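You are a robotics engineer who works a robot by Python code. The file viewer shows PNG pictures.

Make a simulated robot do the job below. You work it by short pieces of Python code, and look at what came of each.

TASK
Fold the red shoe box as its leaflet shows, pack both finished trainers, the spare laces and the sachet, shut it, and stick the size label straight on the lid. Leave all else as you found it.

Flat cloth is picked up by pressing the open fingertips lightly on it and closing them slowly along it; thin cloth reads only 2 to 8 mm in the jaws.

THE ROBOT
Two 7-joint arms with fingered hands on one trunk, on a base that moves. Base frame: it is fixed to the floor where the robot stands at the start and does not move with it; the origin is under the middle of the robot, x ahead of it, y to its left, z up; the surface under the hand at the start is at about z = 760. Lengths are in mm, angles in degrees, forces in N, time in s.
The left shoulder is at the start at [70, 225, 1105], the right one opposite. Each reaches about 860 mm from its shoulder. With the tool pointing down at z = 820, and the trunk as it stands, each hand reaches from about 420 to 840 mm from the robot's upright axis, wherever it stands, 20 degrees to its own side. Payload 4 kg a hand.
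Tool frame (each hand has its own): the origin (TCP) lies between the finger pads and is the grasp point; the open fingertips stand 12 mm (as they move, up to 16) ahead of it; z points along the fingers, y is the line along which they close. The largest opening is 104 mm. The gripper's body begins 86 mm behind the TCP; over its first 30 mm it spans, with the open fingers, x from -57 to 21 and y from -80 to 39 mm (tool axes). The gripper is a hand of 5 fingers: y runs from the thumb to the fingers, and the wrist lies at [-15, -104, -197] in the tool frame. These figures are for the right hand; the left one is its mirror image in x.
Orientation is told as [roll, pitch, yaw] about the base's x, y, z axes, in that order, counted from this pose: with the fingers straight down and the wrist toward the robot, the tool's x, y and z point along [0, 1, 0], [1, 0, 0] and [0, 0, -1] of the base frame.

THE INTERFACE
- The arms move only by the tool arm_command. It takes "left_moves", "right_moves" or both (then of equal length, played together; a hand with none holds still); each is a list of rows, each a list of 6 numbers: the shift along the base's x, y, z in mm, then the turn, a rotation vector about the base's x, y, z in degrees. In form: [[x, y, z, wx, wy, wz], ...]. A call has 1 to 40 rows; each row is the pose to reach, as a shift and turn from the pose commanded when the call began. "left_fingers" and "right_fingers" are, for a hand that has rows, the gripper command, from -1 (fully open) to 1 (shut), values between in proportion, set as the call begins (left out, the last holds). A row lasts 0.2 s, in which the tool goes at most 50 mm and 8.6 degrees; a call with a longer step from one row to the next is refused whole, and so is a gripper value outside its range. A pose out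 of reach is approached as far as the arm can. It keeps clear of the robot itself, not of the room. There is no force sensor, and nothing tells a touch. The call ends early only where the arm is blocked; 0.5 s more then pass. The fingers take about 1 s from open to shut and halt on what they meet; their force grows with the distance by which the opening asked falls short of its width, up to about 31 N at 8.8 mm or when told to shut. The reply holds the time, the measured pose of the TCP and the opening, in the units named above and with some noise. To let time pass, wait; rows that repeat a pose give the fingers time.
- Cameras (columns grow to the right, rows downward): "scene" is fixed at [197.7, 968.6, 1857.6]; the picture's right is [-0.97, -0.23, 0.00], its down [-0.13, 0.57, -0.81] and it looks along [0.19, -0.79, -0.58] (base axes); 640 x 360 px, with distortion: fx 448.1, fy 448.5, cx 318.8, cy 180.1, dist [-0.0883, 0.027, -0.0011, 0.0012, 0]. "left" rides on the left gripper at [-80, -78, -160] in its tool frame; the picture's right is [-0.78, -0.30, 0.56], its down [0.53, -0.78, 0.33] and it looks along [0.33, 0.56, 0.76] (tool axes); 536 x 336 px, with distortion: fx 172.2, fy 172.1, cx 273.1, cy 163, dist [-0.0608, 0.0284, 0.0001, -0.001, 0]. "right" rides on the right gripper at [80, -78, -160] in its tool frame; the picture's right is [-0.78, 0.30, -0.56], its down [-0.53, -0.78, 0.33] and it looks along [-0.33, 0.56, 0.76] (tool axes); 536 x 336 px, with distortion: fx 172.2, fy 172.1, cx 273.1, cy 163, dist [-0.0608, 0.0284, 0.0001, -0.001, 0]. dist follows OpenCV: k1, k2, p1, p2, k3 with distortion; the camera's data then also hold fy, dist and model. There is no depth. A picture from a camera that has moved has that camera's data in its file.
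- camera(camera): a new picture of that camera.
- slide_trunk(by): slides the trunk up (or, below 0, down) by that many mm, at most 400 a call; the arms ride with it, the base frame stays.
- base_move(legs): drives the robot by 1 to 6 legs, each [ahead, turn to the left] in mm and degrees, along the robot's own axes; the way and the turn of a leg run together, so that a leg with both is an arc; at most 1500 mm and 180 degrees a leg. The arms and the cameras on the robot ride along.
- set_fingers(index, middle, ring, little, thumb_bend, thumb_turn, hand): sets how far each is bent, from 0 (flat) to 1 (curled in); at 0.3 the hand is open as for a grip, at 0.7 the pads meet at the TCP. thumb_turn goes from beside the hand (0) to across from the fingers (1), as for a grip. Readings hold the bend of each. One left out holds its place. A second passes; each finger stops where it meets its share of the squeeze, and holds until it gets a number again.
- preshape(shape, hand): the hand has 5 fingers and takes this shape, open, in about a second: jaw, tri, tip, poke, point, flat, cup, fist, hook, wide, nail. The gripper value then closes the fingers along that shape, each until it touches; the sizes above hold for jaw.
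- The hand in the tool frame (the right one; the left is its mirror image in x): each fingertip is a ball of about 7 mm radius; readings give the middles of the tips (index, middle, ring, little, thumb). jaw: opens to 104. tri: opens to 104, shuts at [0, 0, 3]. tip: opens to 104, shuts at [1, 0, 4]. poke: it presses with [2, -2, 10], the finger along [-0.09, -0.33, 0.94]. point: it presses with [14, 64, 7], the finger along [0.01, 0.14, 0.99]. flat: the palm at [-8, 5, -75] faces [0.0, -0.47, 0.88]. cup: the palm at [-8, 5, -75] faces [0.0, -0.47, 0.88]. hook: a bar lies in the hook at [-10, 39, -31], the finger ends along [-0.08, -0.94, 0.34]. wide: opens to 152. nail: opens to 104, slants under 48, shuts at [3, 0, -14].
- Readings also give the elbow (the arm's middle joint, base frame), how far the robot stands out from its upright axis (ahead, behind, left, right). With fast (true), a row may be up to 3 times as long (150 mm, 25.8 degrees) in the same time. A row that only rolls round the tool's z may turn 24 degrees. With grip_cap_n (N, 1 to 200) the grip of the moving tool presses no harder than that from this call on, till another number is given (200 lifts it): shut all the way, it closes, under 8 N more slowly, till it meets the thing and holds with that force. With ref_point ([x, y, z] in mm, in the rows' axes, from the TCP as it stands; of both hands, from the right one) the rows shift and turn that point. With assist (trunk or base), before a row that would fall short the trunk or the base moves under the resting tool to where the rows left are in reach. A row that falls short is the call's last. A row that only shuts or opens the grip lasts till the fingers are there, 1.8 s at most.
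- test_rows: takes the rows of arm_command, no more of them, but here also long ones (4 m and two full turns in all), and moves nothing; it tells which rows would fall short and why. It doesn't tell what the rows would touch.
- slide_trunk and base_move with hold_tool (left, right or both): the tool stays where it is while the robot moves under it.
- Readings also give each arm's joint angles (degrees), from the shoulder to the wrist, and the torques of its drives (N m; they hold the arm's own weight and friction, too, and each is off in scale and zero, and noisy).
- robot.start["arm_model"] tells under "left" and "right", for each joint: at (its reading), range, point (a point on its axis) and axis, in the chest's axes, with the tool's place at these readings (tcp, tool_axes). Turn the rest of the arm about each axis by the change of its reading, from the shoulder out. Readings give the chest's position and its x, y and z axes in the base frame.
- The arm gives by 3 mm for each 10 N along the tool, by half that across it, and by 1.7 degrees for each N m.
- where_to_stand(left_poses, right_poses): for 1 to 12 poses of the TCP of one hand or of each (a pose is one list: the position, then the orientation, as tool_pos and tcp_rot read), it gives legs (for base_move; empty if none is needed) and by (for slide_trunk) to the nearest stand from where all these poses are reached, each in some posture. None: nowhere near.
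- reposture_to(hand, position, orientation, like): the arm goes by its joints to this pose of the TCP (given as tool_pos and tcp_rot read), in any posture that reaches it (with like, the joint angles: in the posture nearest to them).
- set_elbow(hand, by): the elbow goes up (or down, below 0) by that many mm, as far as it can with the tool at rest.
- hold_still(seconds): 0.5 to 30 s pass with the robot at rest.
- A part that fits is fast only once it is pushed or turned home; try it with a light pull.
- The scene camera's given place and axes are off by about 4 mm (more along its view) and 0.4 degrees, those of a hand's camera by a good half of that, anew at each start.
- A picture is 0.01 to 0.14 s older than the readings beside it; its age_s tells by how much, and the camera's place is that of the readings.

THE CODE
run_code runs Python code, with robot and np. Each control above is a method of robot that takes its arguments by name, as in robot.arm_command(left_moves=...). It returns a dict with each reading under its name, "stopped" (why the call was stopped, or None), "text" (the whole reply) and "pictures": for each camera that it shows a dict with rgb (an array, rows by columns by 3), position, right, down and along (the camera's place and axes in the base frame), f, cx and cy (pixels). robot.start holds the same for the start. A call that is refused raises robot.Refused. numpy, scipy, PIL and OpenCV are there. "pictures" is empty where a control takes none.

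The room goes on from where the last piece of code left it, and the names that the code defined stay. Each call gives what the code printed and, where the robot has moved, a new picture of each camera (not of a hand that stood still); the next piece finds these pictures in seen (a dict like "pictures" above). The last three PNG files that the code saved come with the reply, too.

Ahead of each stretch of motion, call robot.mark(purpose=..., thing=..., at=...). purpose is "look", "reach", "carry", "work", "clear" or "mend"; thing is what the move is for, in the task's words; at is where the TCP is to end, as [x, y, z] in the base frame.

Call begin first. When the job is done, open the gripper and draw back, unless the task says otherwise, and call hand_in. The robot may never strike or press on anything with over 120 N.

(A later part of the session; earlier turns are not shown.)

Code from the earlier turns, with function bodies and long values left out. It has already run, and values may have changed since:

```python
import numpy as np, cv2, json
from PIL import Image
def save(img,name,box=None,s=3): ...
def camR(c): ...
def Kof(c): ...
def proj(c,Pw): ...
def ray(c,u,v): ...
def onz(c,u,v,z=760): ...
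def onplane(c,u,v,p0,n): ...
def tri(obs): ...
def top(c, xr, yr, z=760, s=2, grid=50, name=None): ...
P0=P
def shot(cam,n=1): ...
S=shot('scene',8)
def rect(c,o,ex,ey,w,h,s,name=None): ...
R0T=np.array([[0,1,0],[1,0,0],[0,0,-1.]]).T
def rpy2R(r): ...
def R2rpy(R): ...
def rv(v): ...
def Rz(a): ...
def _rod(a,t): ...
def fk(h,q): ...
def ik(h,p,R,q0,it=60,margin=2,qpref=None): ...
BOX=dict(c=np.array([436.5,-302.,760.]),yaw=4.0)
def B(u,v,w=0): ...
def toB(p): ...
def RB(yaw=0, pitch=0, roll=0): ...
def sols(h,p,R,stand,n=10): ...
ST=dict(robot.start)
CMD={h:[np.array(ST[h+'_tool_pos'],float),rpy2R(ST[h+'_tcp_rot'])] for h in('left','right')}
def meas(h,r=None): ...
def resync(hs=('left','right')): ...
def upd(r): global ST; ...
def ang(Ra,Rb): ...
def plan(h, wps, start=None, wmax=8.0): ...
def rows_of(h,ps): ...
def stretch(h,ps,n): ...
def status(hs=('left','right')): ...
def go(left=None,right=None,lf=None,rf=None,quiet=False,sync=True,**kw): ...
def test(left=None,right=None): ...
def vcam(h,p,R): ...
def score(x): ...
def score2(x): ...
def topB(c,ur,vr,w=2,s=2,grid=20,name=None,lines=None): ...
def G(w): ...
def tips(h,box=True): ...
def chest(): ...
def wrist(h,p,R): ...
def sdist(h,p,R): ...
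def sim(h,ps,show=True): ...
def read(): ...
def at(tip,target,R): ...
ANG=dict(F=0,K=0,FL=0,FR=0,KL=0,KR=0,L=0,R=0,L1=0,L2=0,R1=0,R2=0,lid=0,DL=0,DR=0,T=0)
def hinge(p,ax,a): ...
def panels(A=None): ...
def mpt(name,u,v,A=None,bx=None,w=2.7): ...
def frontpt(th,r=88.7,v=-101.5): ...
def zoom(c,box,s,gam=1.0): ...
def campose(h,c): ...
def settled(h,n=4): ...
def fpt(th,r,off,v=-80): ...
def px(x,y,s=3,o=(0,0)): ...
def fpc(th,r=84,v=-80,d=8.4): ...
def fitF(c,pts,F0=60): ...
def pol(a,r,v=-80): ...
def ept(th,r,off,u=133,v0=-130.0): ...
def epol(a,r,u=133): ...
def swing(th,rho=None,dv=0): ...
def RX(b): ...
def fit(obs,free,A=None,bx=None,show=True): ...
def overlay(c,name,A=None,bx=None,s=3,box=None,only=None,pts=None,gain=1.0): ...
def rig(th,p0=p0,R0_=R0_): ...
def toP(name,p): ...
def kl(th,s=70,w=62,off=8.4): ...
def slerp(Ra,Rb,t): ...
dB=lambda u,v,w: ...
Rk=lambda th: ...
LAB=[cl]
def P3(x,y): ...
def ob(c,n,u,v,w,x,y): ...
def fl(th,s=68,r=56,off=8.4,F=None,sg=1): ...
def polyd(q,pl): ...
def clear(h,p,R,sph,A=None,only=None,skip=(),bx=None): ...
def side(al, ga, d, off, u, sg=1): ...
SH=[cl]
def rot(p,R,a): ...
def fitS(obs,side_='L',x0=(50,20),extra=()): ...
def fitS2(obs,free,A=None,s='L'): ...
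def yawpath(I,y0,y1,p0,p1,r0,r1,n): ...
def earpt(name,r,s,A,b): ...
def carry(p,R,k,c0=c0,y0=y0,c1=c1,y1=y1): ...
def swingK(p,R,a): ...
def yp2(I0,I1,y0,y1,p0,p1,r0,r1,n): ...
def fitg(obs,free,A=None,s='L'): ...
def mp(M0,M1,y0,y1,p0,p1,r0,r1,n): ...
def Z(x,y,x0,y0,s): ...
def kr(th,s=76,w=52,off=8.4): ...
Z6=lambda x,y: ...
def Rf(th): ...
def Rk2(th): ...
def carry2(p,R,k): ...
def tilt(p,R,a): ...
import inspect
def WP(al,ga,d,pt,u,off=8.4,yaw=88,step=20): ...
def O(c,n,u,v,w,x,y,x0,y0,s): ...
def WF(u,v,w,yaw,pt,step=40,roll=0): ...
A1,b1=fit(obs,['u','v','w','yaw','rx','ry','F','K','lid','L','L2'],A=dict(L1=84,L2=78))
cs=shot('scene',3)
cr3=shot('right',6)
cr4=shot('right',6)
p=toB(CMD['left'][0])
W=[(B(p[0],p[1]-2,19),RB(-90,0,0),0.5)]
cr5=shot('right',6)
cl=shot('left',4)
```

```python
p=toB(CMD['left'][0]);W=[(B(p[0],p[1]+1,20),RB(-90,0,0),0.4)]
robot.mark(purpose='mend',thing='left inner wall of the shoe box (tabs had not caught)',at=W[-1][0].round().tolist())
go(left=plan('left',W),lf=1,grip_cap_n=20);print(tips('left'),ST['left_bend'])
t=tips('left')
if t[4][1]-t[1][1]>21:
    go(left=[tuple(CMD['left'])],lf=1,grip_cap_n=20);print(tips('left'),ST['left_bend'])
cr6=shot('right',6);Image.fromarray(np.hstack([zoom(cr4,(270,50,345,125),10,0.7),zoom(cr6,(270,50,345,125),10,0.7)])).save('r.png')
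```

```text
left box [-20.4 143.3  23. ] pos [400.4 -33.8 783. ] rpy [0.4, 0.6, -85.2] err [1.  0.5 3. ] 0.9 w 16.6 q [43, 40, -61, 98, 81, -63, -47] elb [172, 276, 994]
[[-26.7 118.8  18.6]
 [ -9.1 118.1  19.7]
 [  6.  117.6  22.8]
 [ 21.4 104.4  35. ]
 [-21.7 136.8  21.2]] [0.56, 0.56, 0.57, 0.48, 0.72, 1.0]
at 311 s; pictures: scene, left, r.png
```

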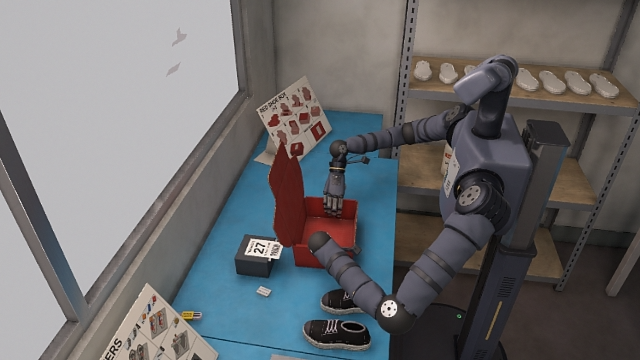

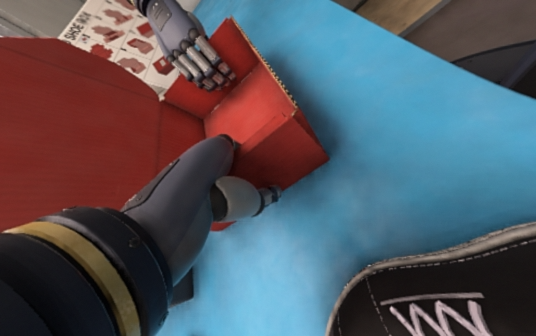

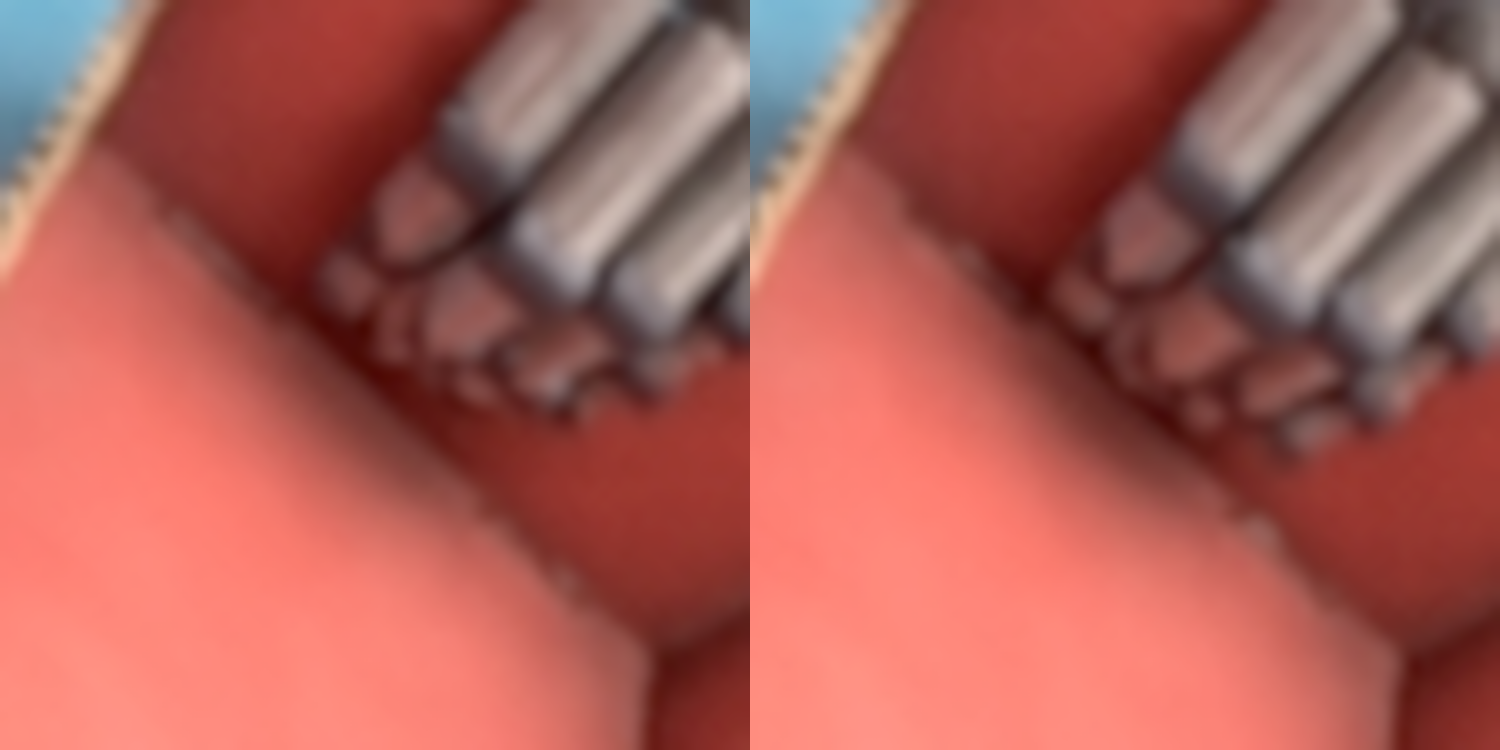

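```python
p=toB(CMD['left'][0]);W=[(B(p[0],p[1],8),RB(-90,0,0),3)]
robot.mark(purpose='work',thing='tabs of the left inner wall into their slots',at=W[-1][0].round().tolist())
go(left=plan('left',W),lf=1,grip_cap_n=10);print(tips('left'),ST['left_bend'])
cr7=shot('right',6);Image.fromarray(np.hstack([zoom(cr6,(270,10,380,125),7,0.7),zoom(cr7,(270,10,380,125),7,0.7)])).save('r.png')
cl=shot('left',4);Image.fromarray(zoom(cl,(230,60,345,175),10,0.8)).save('z.png')
```

```text
left box [-19.3 141.7  21. ] pos [401.6 -35.3 781. ] rpy [0.9, -0.3, -85.1] err [ 2.1 -1.1 13. ] 1.0 w 12.1 q [42, 40, -60, 98, 81, -62, -48] elb [171, 273, 992]
[[-25.5 116.9  17.1]
 [ -9.9 115.3  18.2]
 [  7.1 116.   21.5]
 [ 23.2 106.1  34.9]
 [-20.7 137.1  19.6]] [0.56, 0.56, 0.57, 0.51, 0.72, 1.0]
at 313 s; pictures: scene, r.png, z.png
```

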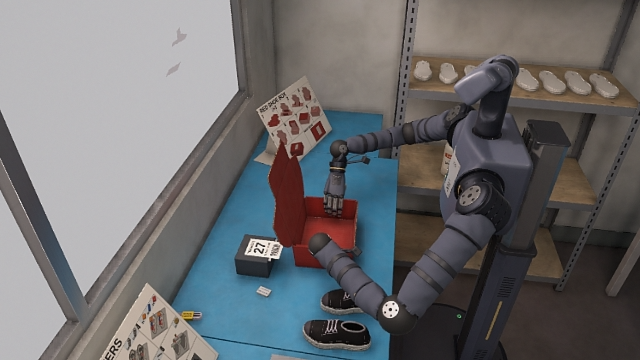

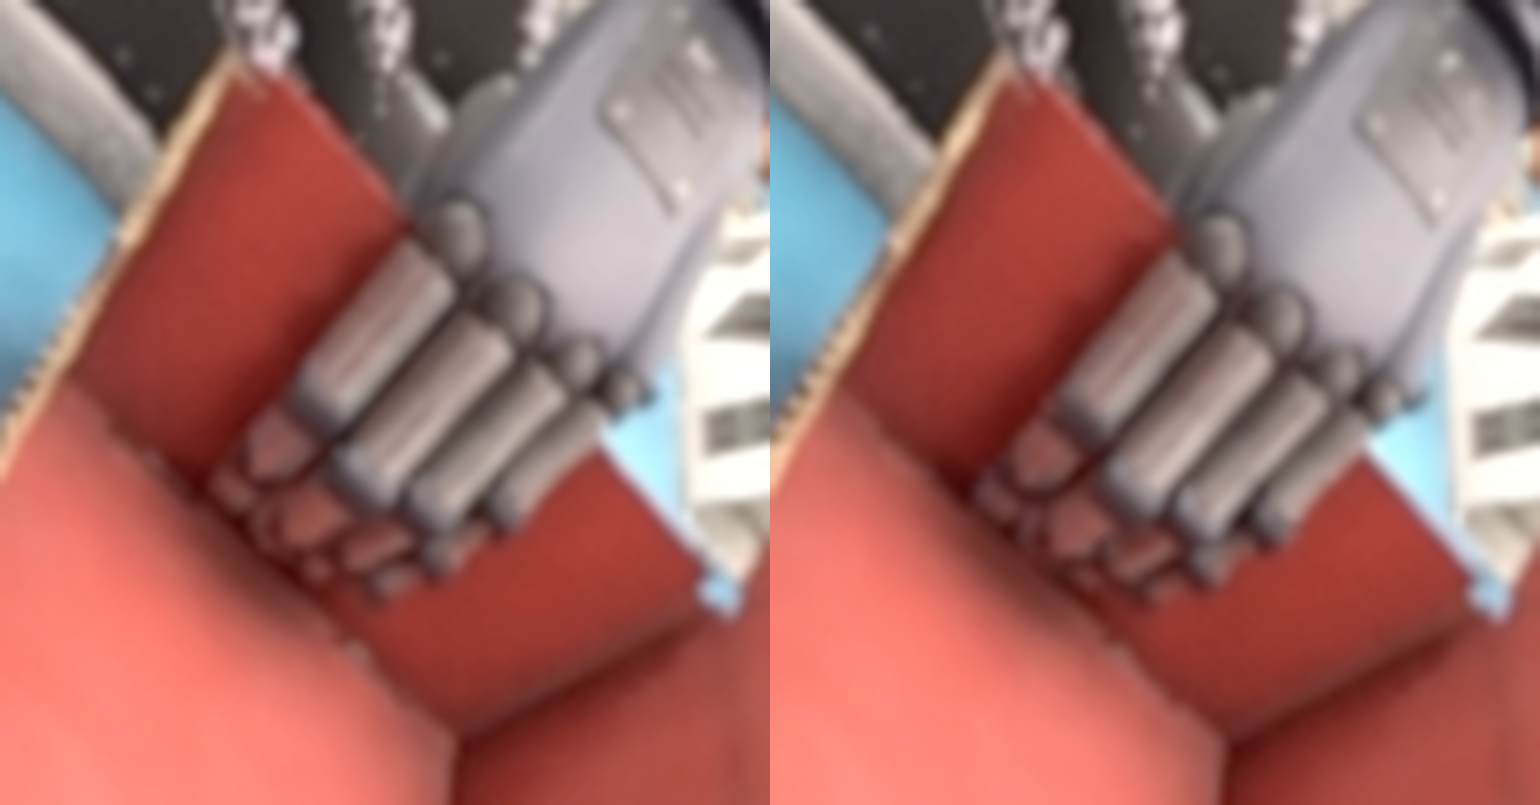

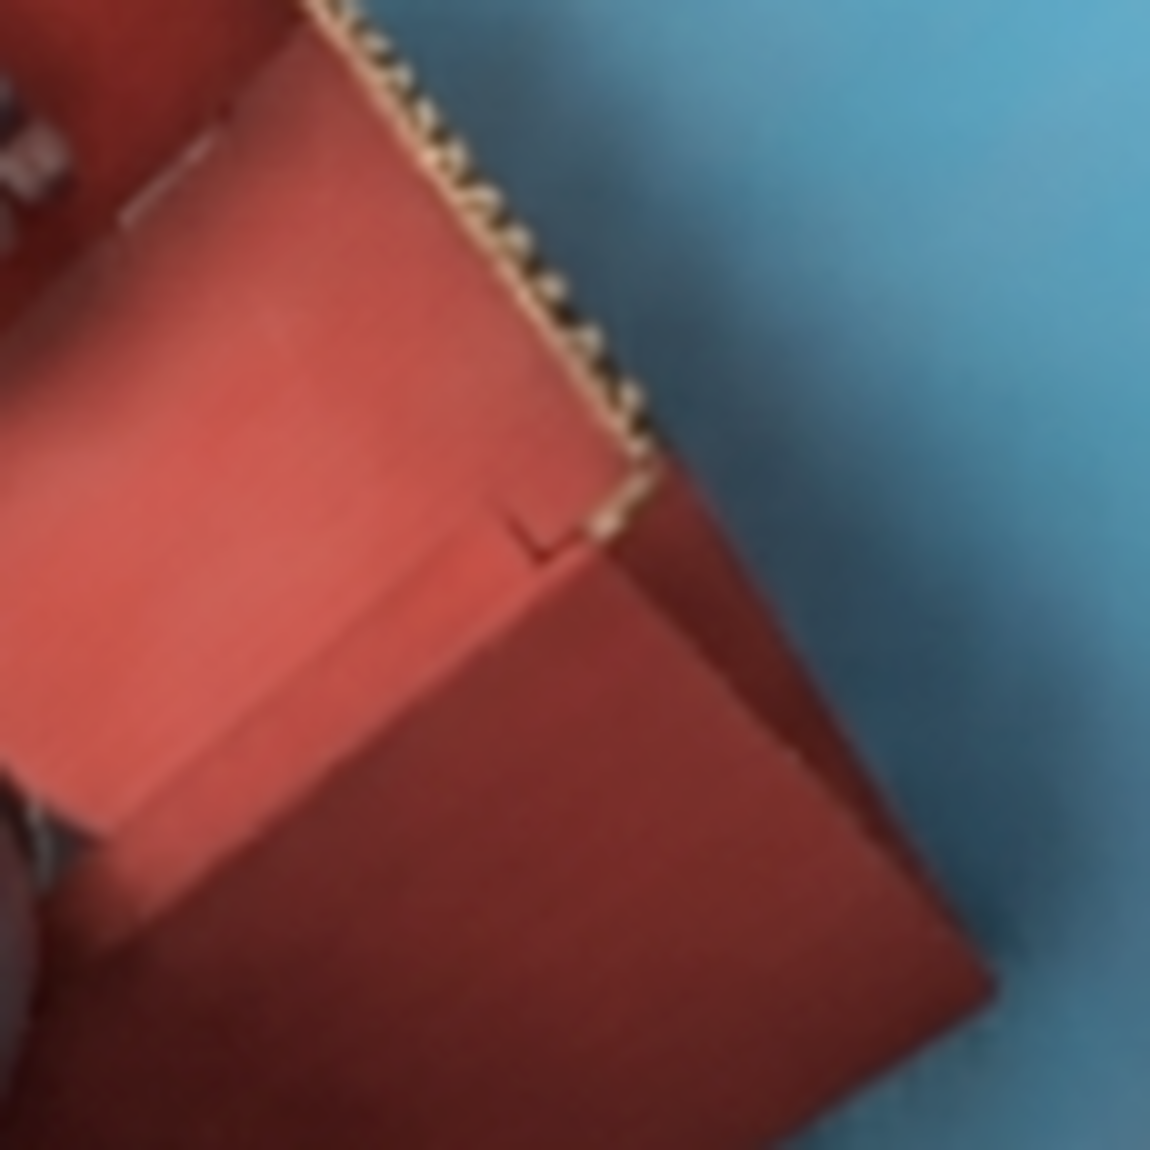

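```python
p=toB(CMD['left'][0]);W=[(B(p[0],p[1]-1,9),RB(-90,0,0),0.4)]
robot.mark(purpose='work',thing='left inner wall: check that the tabs hold',at=W[-1][0].round().tolist())
go(left=plan('left',W),lf=G(62),grip_cap_n=30);print(tips('left'),ST['left_bend'])
cr8=shot('right',6);Image.fromarray(np.hstack([zoom(cr7,(270,10,380,125),7,0.7),zoom(cr8,(270,10,380,125),7,0.7)])).save('r.png')
cl2=shot('left',4);Image.fromarray(np.hstack([zoom(cl,(230,60,345,175),7,0.8),zoom(cl2,(230,60,345,175),7,0.8)])).save('z.png')
```

```text
left box [-20.3 139.9  19.2] pos [400.8 -37.2 779.2] rpy [0.7, -0.7, -84.8] err [ 1.1 -1.9 10.2] 1.0 w 63.8 q [42, 40, -60, 98, 81, -61, -48] elb [173, 274, 988]
[[-26.5 102.1  15.4]
 [ -9.9 101.8  15.4]
 [  7.3 100.7  19. ]
 [ 22.3  88.2  36.4]
 [-19.5 178.9  15.7]] [0.46, 0.46, 0.46, 0.36, 0.44, 1.0]
at 316 s; pictures: scene, left, r.png, z.png
```

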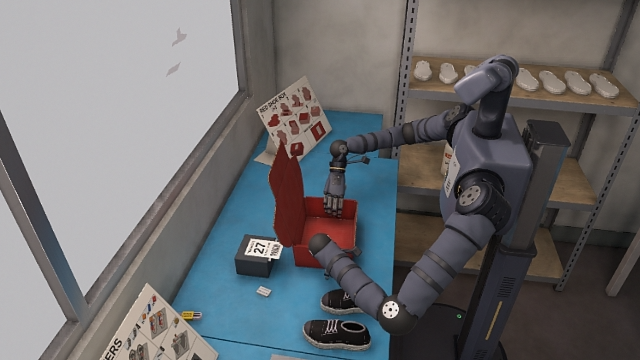

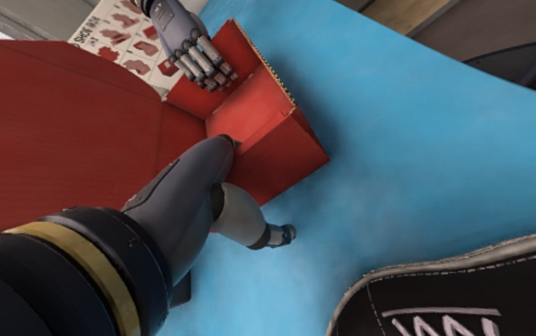

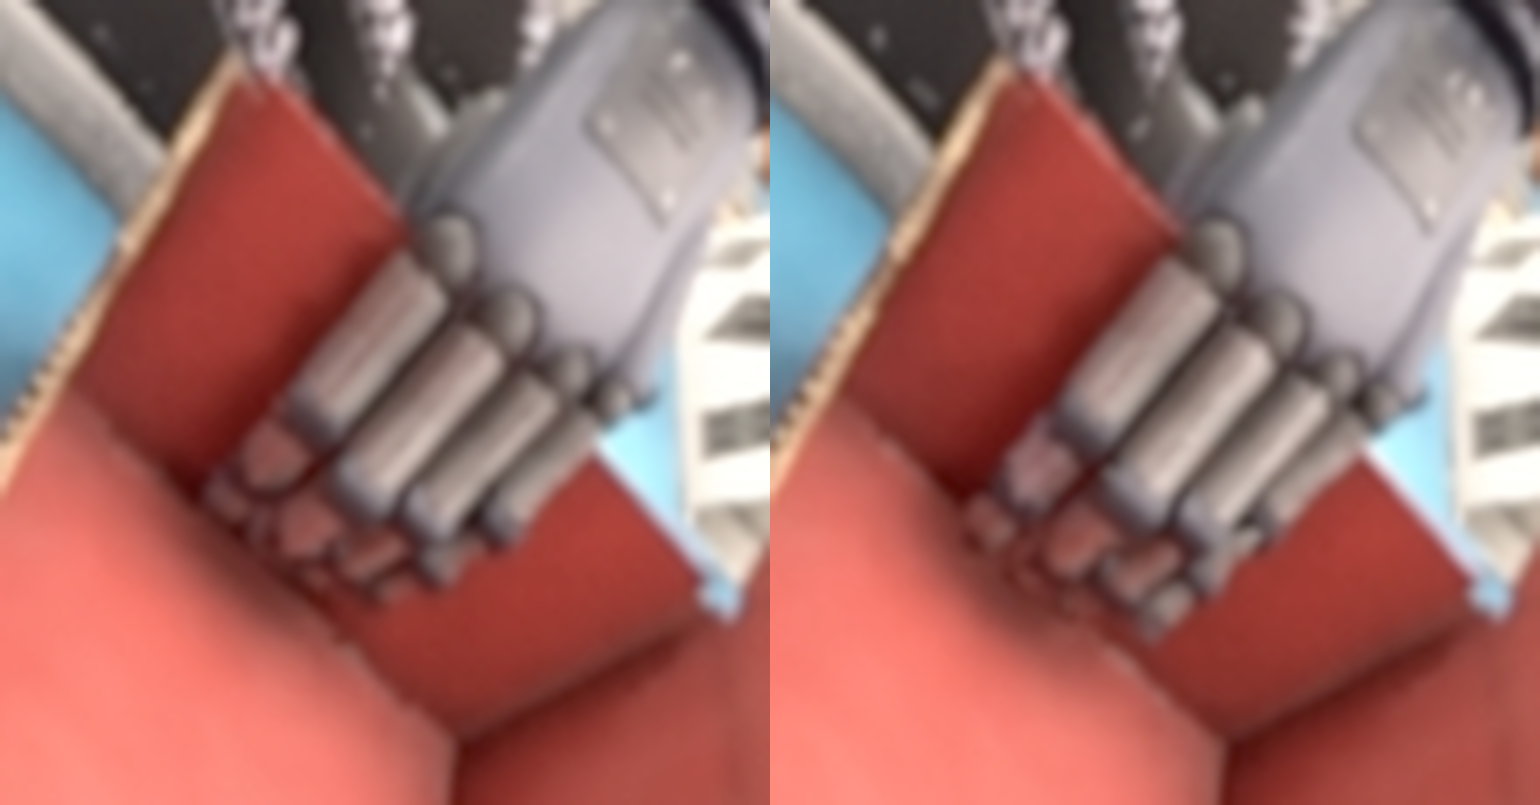

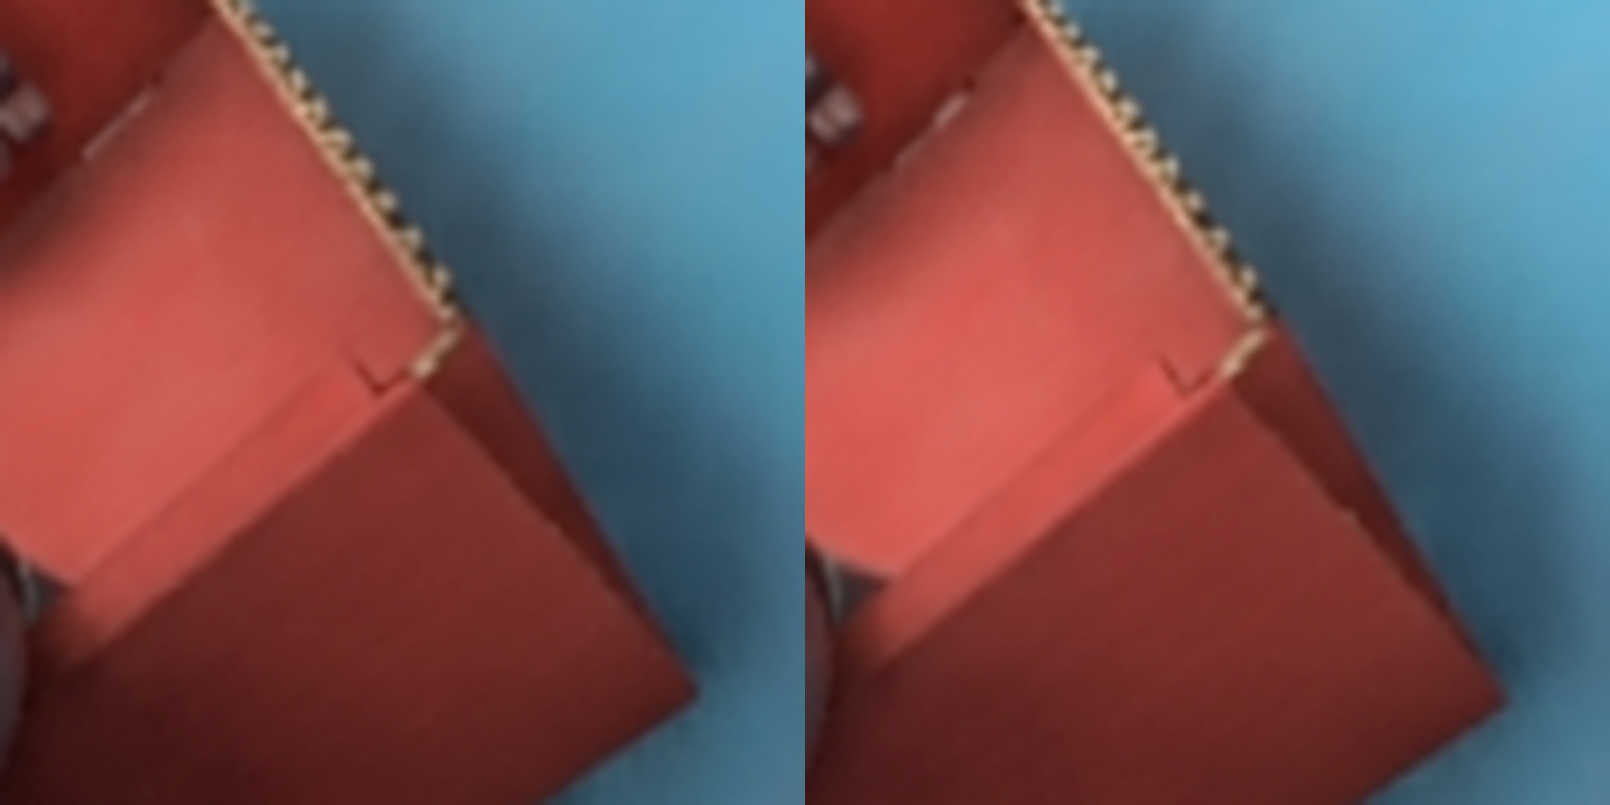

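```python
p=toB(CMD['left'][0]);W=[(B(p[0]+1,140,32),RB(-90,0,0),8)]
robot.mark(purpose='work',thing='left inner wall: check that the tabs hold',at=W[-1][0].round().tolist())
go(left=plan('left',W));print(tips('left'),ST['left_bend'])
cr9=shot('right',6);Image.fromarray(np.hstack([zoom(cr8,(270,10,380,125),7,0.7),zoom(cr9,(270,10,380,125),7,0.7)])).save('r.png')
cl3=shot('left',4);overlay(cl3,'l.png',s=3,gain=1.2)
```

```text
left box [-18.9 139.2  33.8] pos [402.3 -37.7 793.8] rpy [0.1, 0.0, -84.4] err [ 1.6 -0.8  1.8] 0.4 w 63.7 q [43, 40, -60, 99, 81, -63, -46] elb [177, 270, 996]
[[-24.8 101.5  29.6]
 [ -8.2 101.3  29.4]
 [  9.  100.3  32.8]
 [ 22.8  93.1  48.1]
 [-18.4 178.3  30.8]] [0.46, 0.46, 0.46, 0.41, 0.44, 1.0]
at 317 s; pictures: scene, left, r.png, l.png
```

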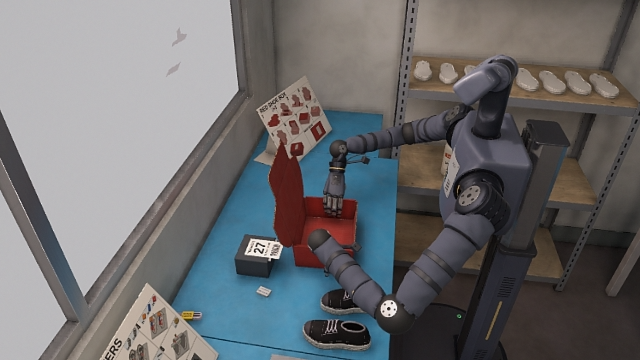

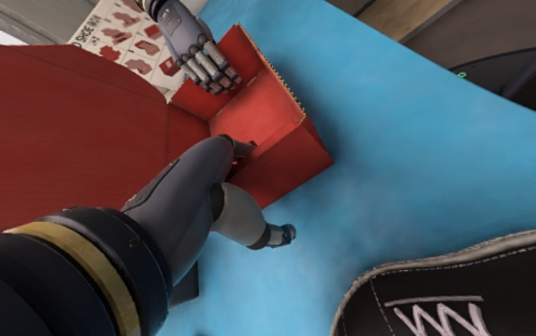

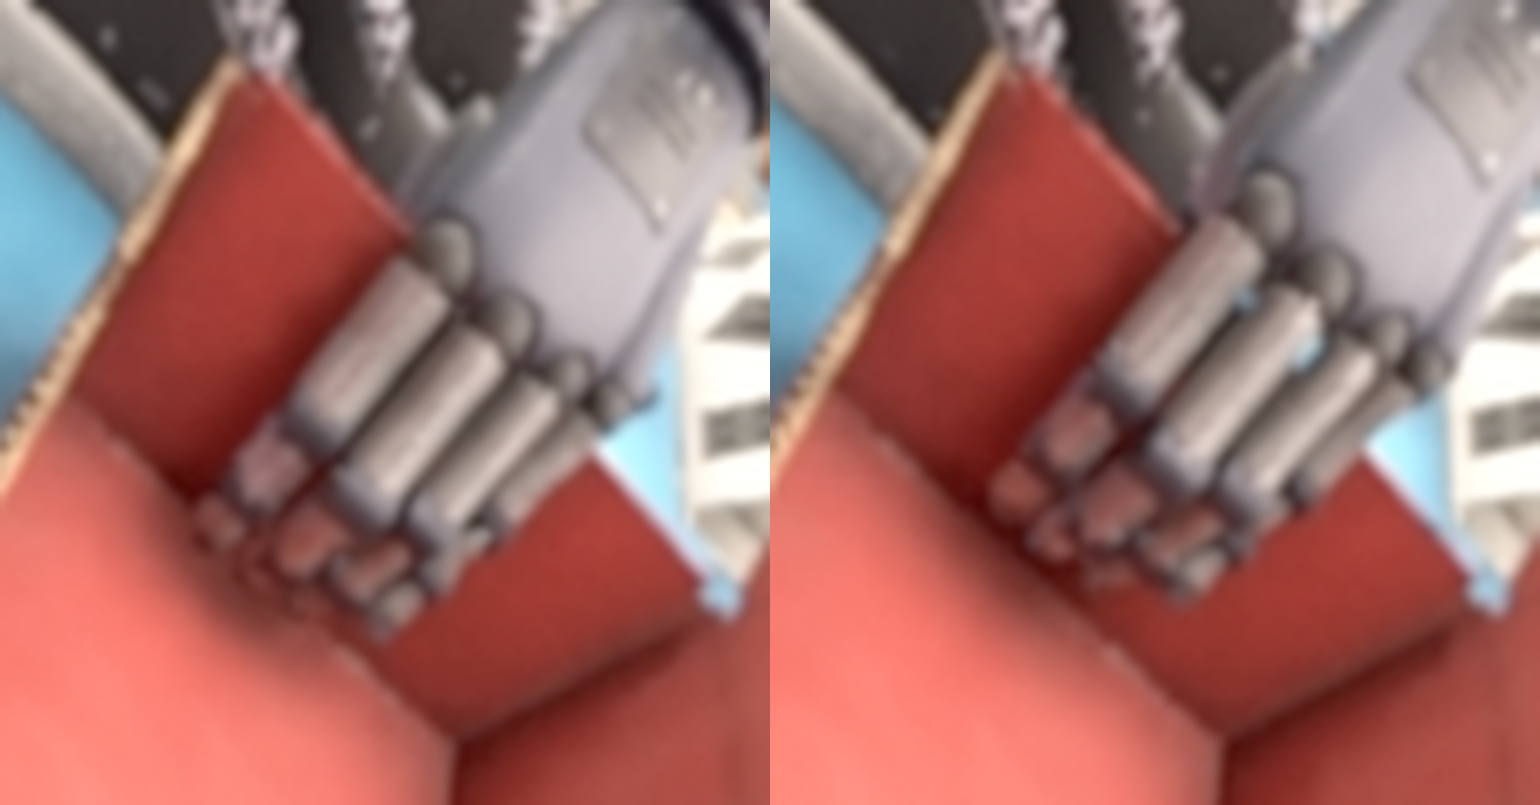

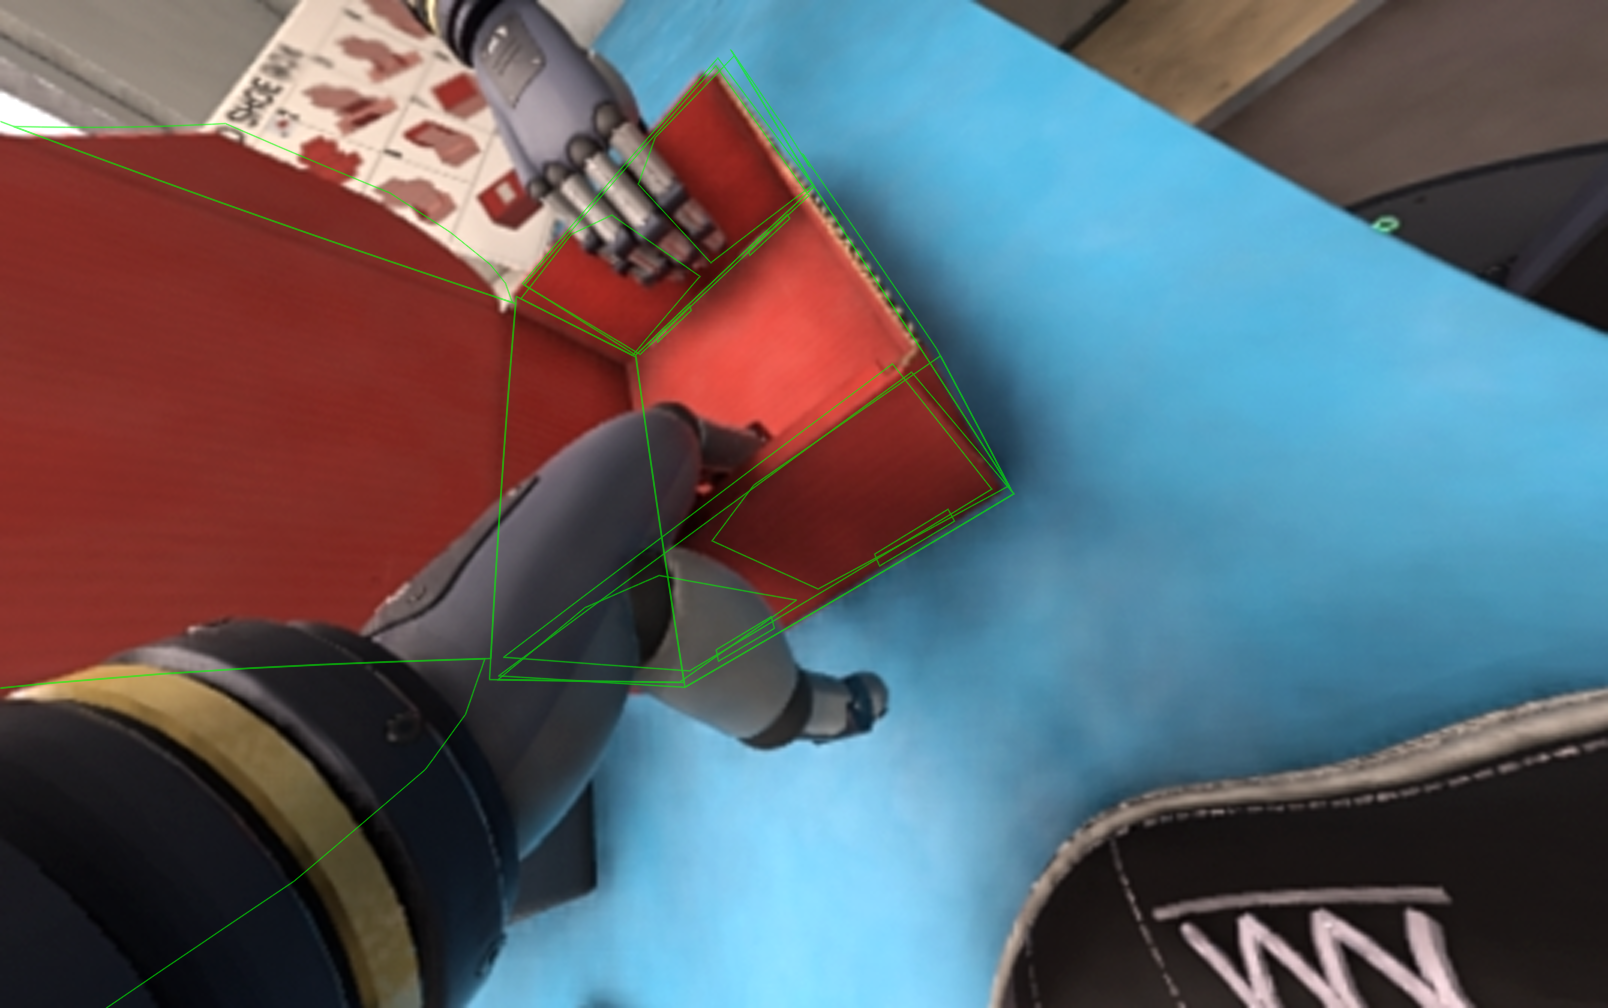

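```python
W=[(B(-16,-141,26),RB(90,0,0),8),(B(-16,-141,9),RB(90,0,0),5)]
robot.mark(purpose='work',thing='tabs of the right inner wall into their slots',at=W[-1][0].round().tolist())
go(right=plan('right',W));print(tips('right'))
cl4=shot('left',6);Image.fromarray(np.hstack([zoom(cl3,(160,10,280,140),6,0.8),zoom(cl4,(160,10,280,140),6,0.8)])).save('l.png')
cs=shot('scene',6);Image.fromarray(zoom(cs,(150,220,400,360),6,0.8)).save('s.png')
print(len(SH),len(LAB))
```

```text
right box [ -13.6 -138.5   16.3] pos [ 433.  -313.8  776.3] rpy [-1.2, -0.5, 95.4] err [2.4 2.5 7.3] 1.3 w 58.0 q [35, 45, -48, 93, 87, -69, -64] elb [200, -596, 986]
[[ -19.7 -102.7   12. ]
 [  -2.8 -102.6   12.8]
 [  13.7 -101.8   17.6]
 [  28.5 -100.6   30.5]
 [ -13.5 -175.6   12.2]]
2 2
at 318 s; pictures: scene, right, l.png, s.png
```

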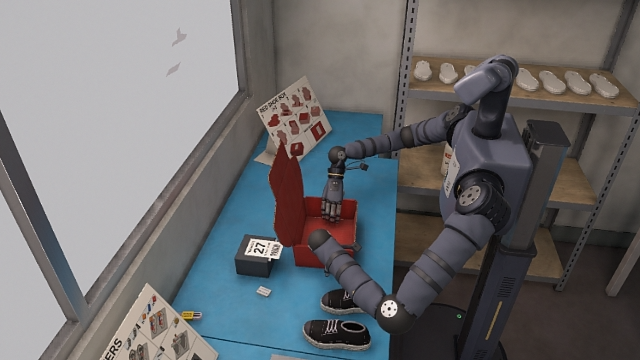

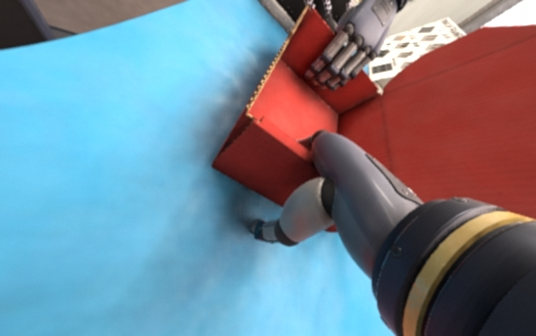

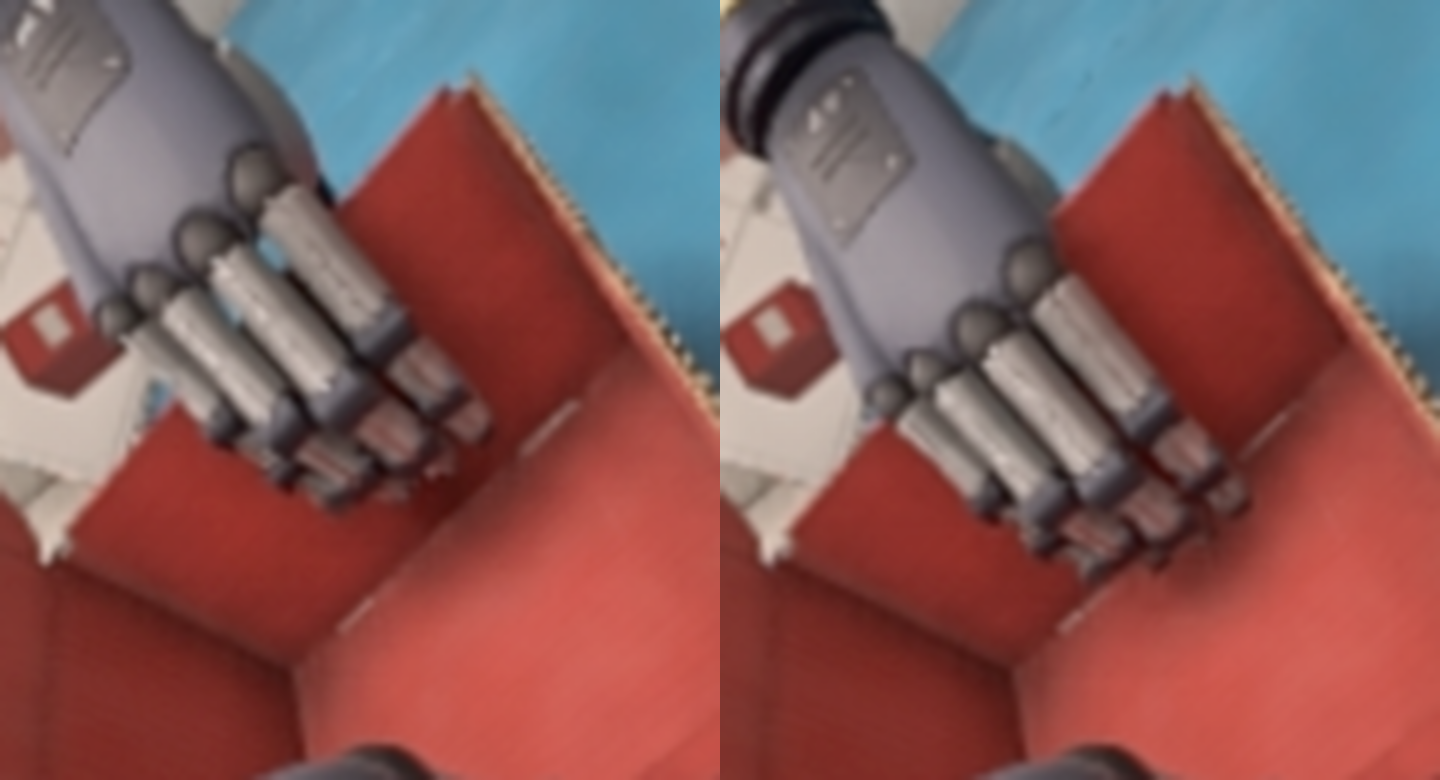

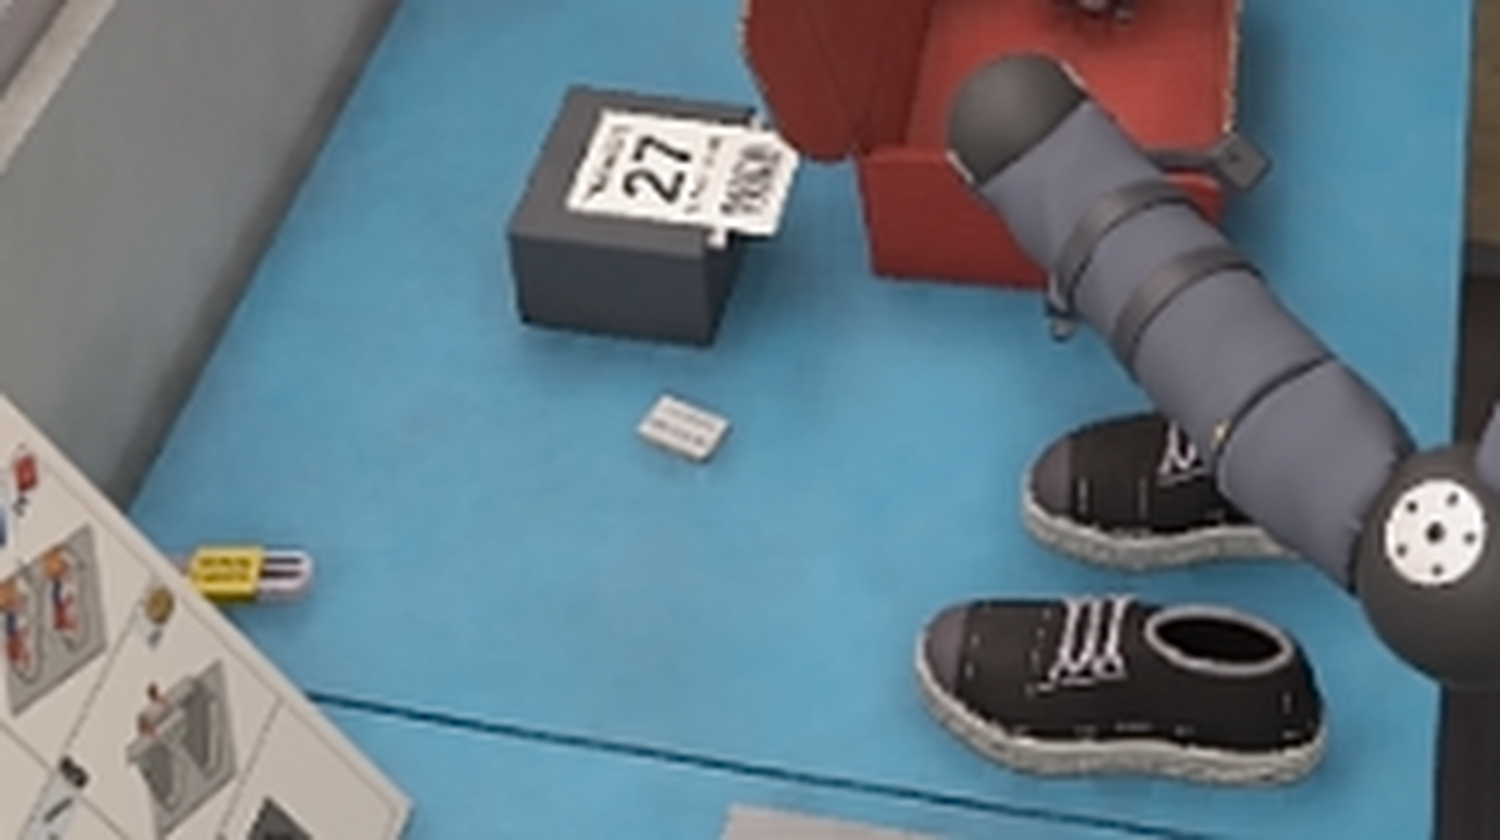

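```python
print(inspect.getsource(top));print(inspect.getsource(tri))
for i,c in enumerate(SH): print(c['position'],c['along']);
Image.fromarray(np.vstack([cv2.resize(c['rgb'],None,fx=2,fy=2,interpolation=cv2.INTER_CUBIC) for c in SH])).save('sh.png')
Image.fromarray(np.vstack([cv2.resize(c['rgb'],None,fx=2,fy=2,interpolation=cv2.INTER_CUBIC) for c in LAB])).save('lab.png')
print(type(P0),type(S))
```

```text
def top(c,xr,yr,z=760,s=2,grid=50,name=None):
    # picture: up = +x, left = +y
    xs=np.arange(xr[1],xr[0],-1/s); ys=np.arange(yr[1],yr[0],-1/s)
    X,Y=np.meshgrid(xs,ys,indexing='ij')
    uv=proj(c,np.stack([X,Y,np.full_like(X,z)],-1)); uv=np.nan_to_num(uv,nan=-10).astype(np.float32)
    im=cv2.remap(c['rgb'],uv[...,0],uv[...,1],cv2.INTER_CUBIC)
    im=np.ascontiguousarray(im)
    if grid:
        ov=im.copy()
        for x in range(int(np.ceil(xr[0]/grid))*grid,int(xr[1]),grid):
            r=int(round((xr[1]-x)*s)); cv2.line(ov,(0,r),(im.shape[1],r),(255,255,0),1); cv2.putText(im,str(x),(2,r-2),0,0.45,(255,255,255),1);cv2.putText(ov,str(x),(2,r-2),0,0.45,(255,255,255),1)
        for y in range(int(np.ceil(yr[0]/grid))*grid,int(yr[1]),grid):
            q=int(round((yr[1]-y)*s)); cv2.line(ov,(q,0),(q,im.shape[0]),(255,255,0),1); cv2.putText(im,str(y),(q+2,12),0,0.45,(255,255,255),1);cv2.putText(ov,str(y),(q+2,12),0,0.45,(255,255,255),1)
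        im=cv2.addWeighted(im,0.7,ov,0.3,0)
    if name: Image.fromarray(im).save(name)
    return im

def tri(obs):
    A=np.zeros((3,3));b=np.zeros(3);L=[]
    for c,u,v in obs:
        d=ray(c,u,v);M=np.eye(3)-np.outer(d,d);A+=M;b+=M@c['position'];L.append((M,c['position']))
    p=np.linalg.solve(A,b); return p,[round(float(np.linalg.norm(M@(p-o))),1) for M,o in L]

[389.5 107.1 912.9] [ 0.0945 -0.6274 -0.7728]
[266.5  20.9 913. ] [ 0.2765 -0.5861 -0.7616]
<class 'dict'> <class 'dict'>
at 318 s; pictures: sh.png, lab.png
```

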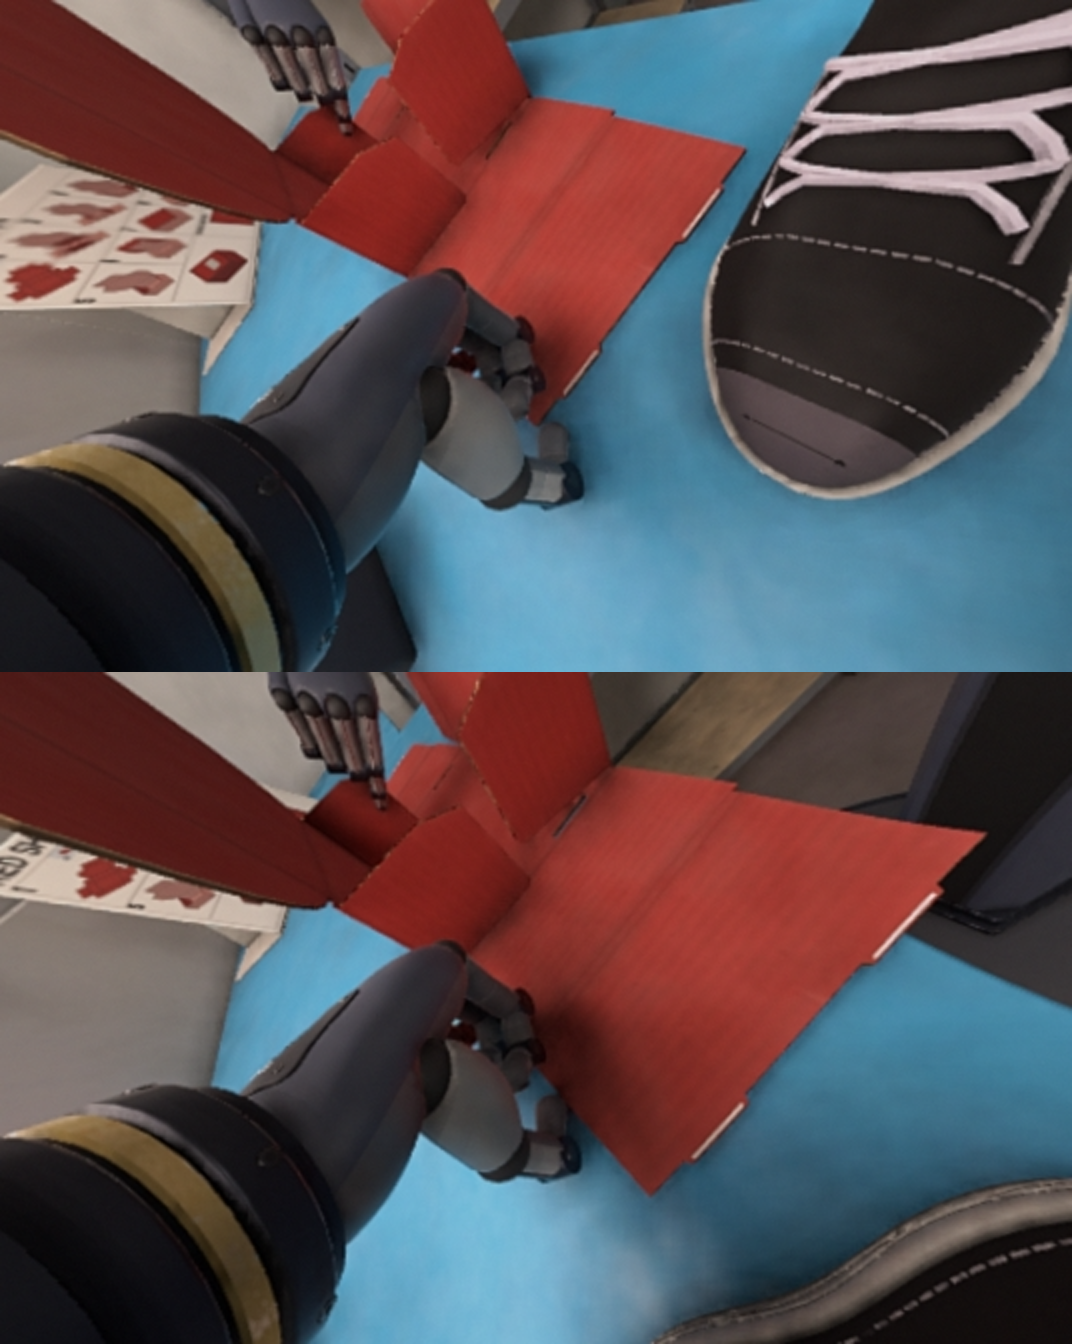

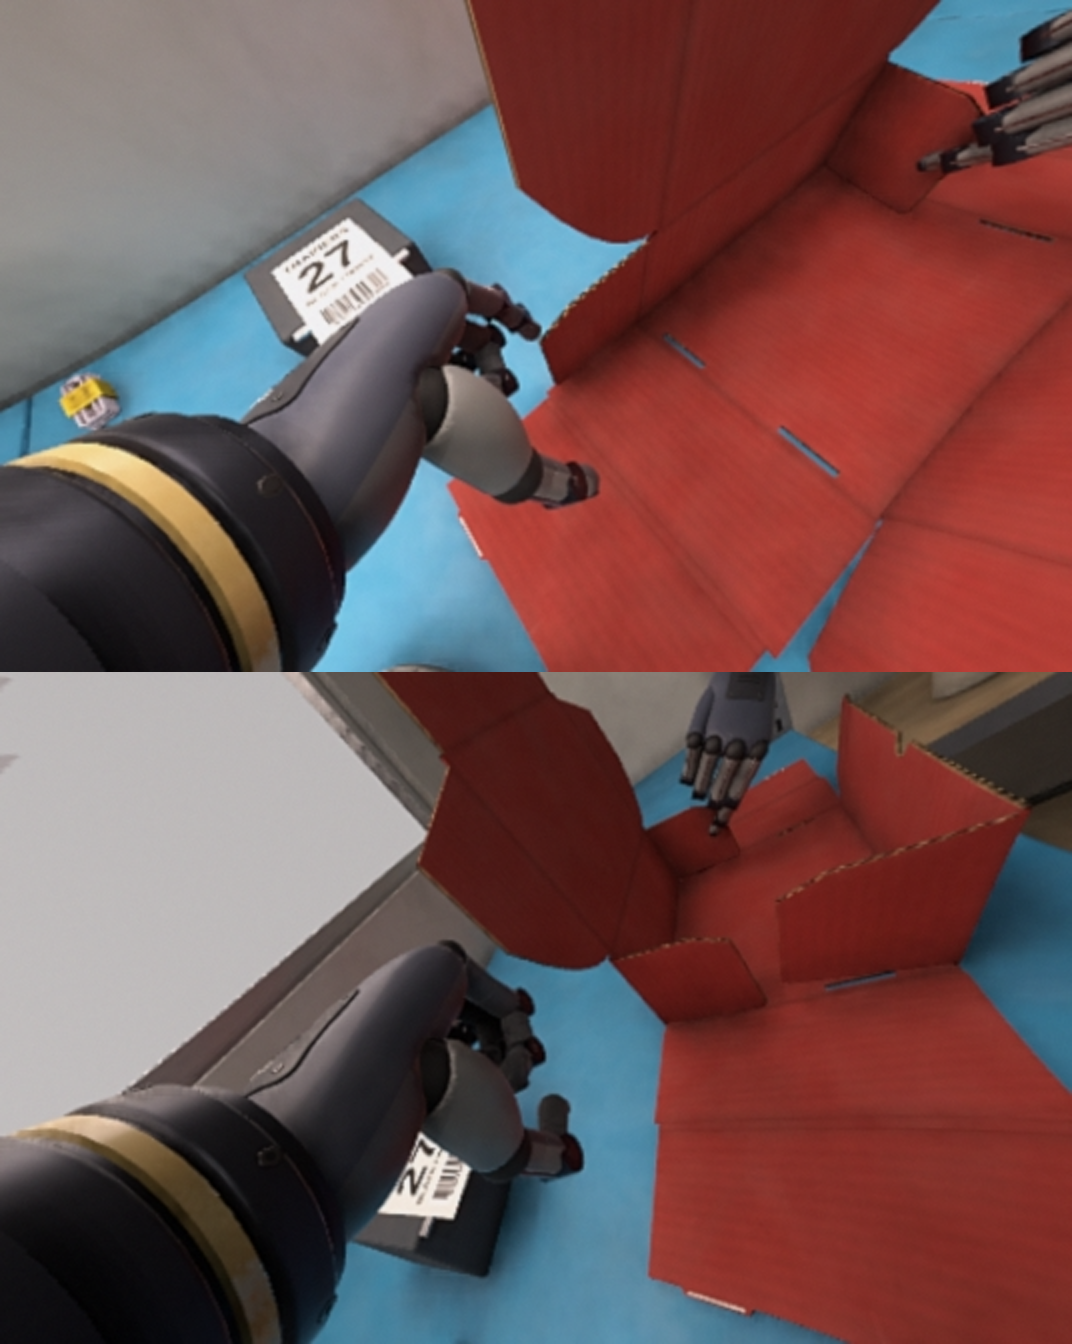

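```python
Wr=[(B(-16,-141,5),RB(90,0,0),5),(B(-15,-139,40),RB(90,0,0),25),(B(-15,-139,118),RB(90,0,0),40),(B(-25,-190,150),RB(80,10,0),40)]
Wl=[(B(-19,140,36),RB(-90,0,0),5),(B(-19,140,112),RB(-90,0,0),40),(np.array([350,10,900.]),Rz(-88)@R0T,40),(np.array([325,70,905.]),Rz(-90)@R0T,40)]
pr=plan('right',Wr);pl=plan('left',Wl);print(len(pr),len(pl));sim('right',pr);sim('left',pl)
```

```text
7 7
(477, 0, [35, 44, -49, 91, 87, -69, -65], [200, -595, 986])
(470, 0, [36, 45, -48, 93, 87, -71, -62], [203, -598, 992])
(463, 0, [37, 46, -48, 95, 88, -72, -61], [205, -601, 997])
(449, 0, [40, 47, -46, 98, 90, -75, -57], [211, -606, 1010])
(438, 0, [43, 48, -45, 101, 92, -79, -53], [218, -610, 1023])
(430, 0, [39, 54, -40, 103, 98, -75, -54], [191, -636, 1033])
(425, 0, [34, 60, -34, 104, 104, -70, -56], [164, -658, 1045])
(425, 0, [34, 60, -34, 104, 104, -70, -56], [164, -658, 1045])
(448, 0, [43, 40, -60, 99, 82, -64, -46], [175, 274, 997])
(434, 0, [46, 41, -58, 102, 83, -67, -42], [181, 280, 1010])
(422, 0, [50, 42, -57, 105, 85, -71, -39], [188, 284, 1024])
(397, 0, [48, 48, -55, 111, 89, -71, -40], [166, 307, 1035])
(374, 0, [47, 54, -53, 116, 93, -72, -42], [142, 329, 1049])
(369, 0, [45, 59, -51, 117, 97, -72, -47], [118, 347, 1062])
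(366, 0, [43, 65, -49, 118, 101, -72, -52], [93, 362, 1078])
(366, 0, [43, 65, -49, 118, 101, -72, -52], [93, 362, 1078])
at 318 s; pictures: none, as the robot has not moved
```

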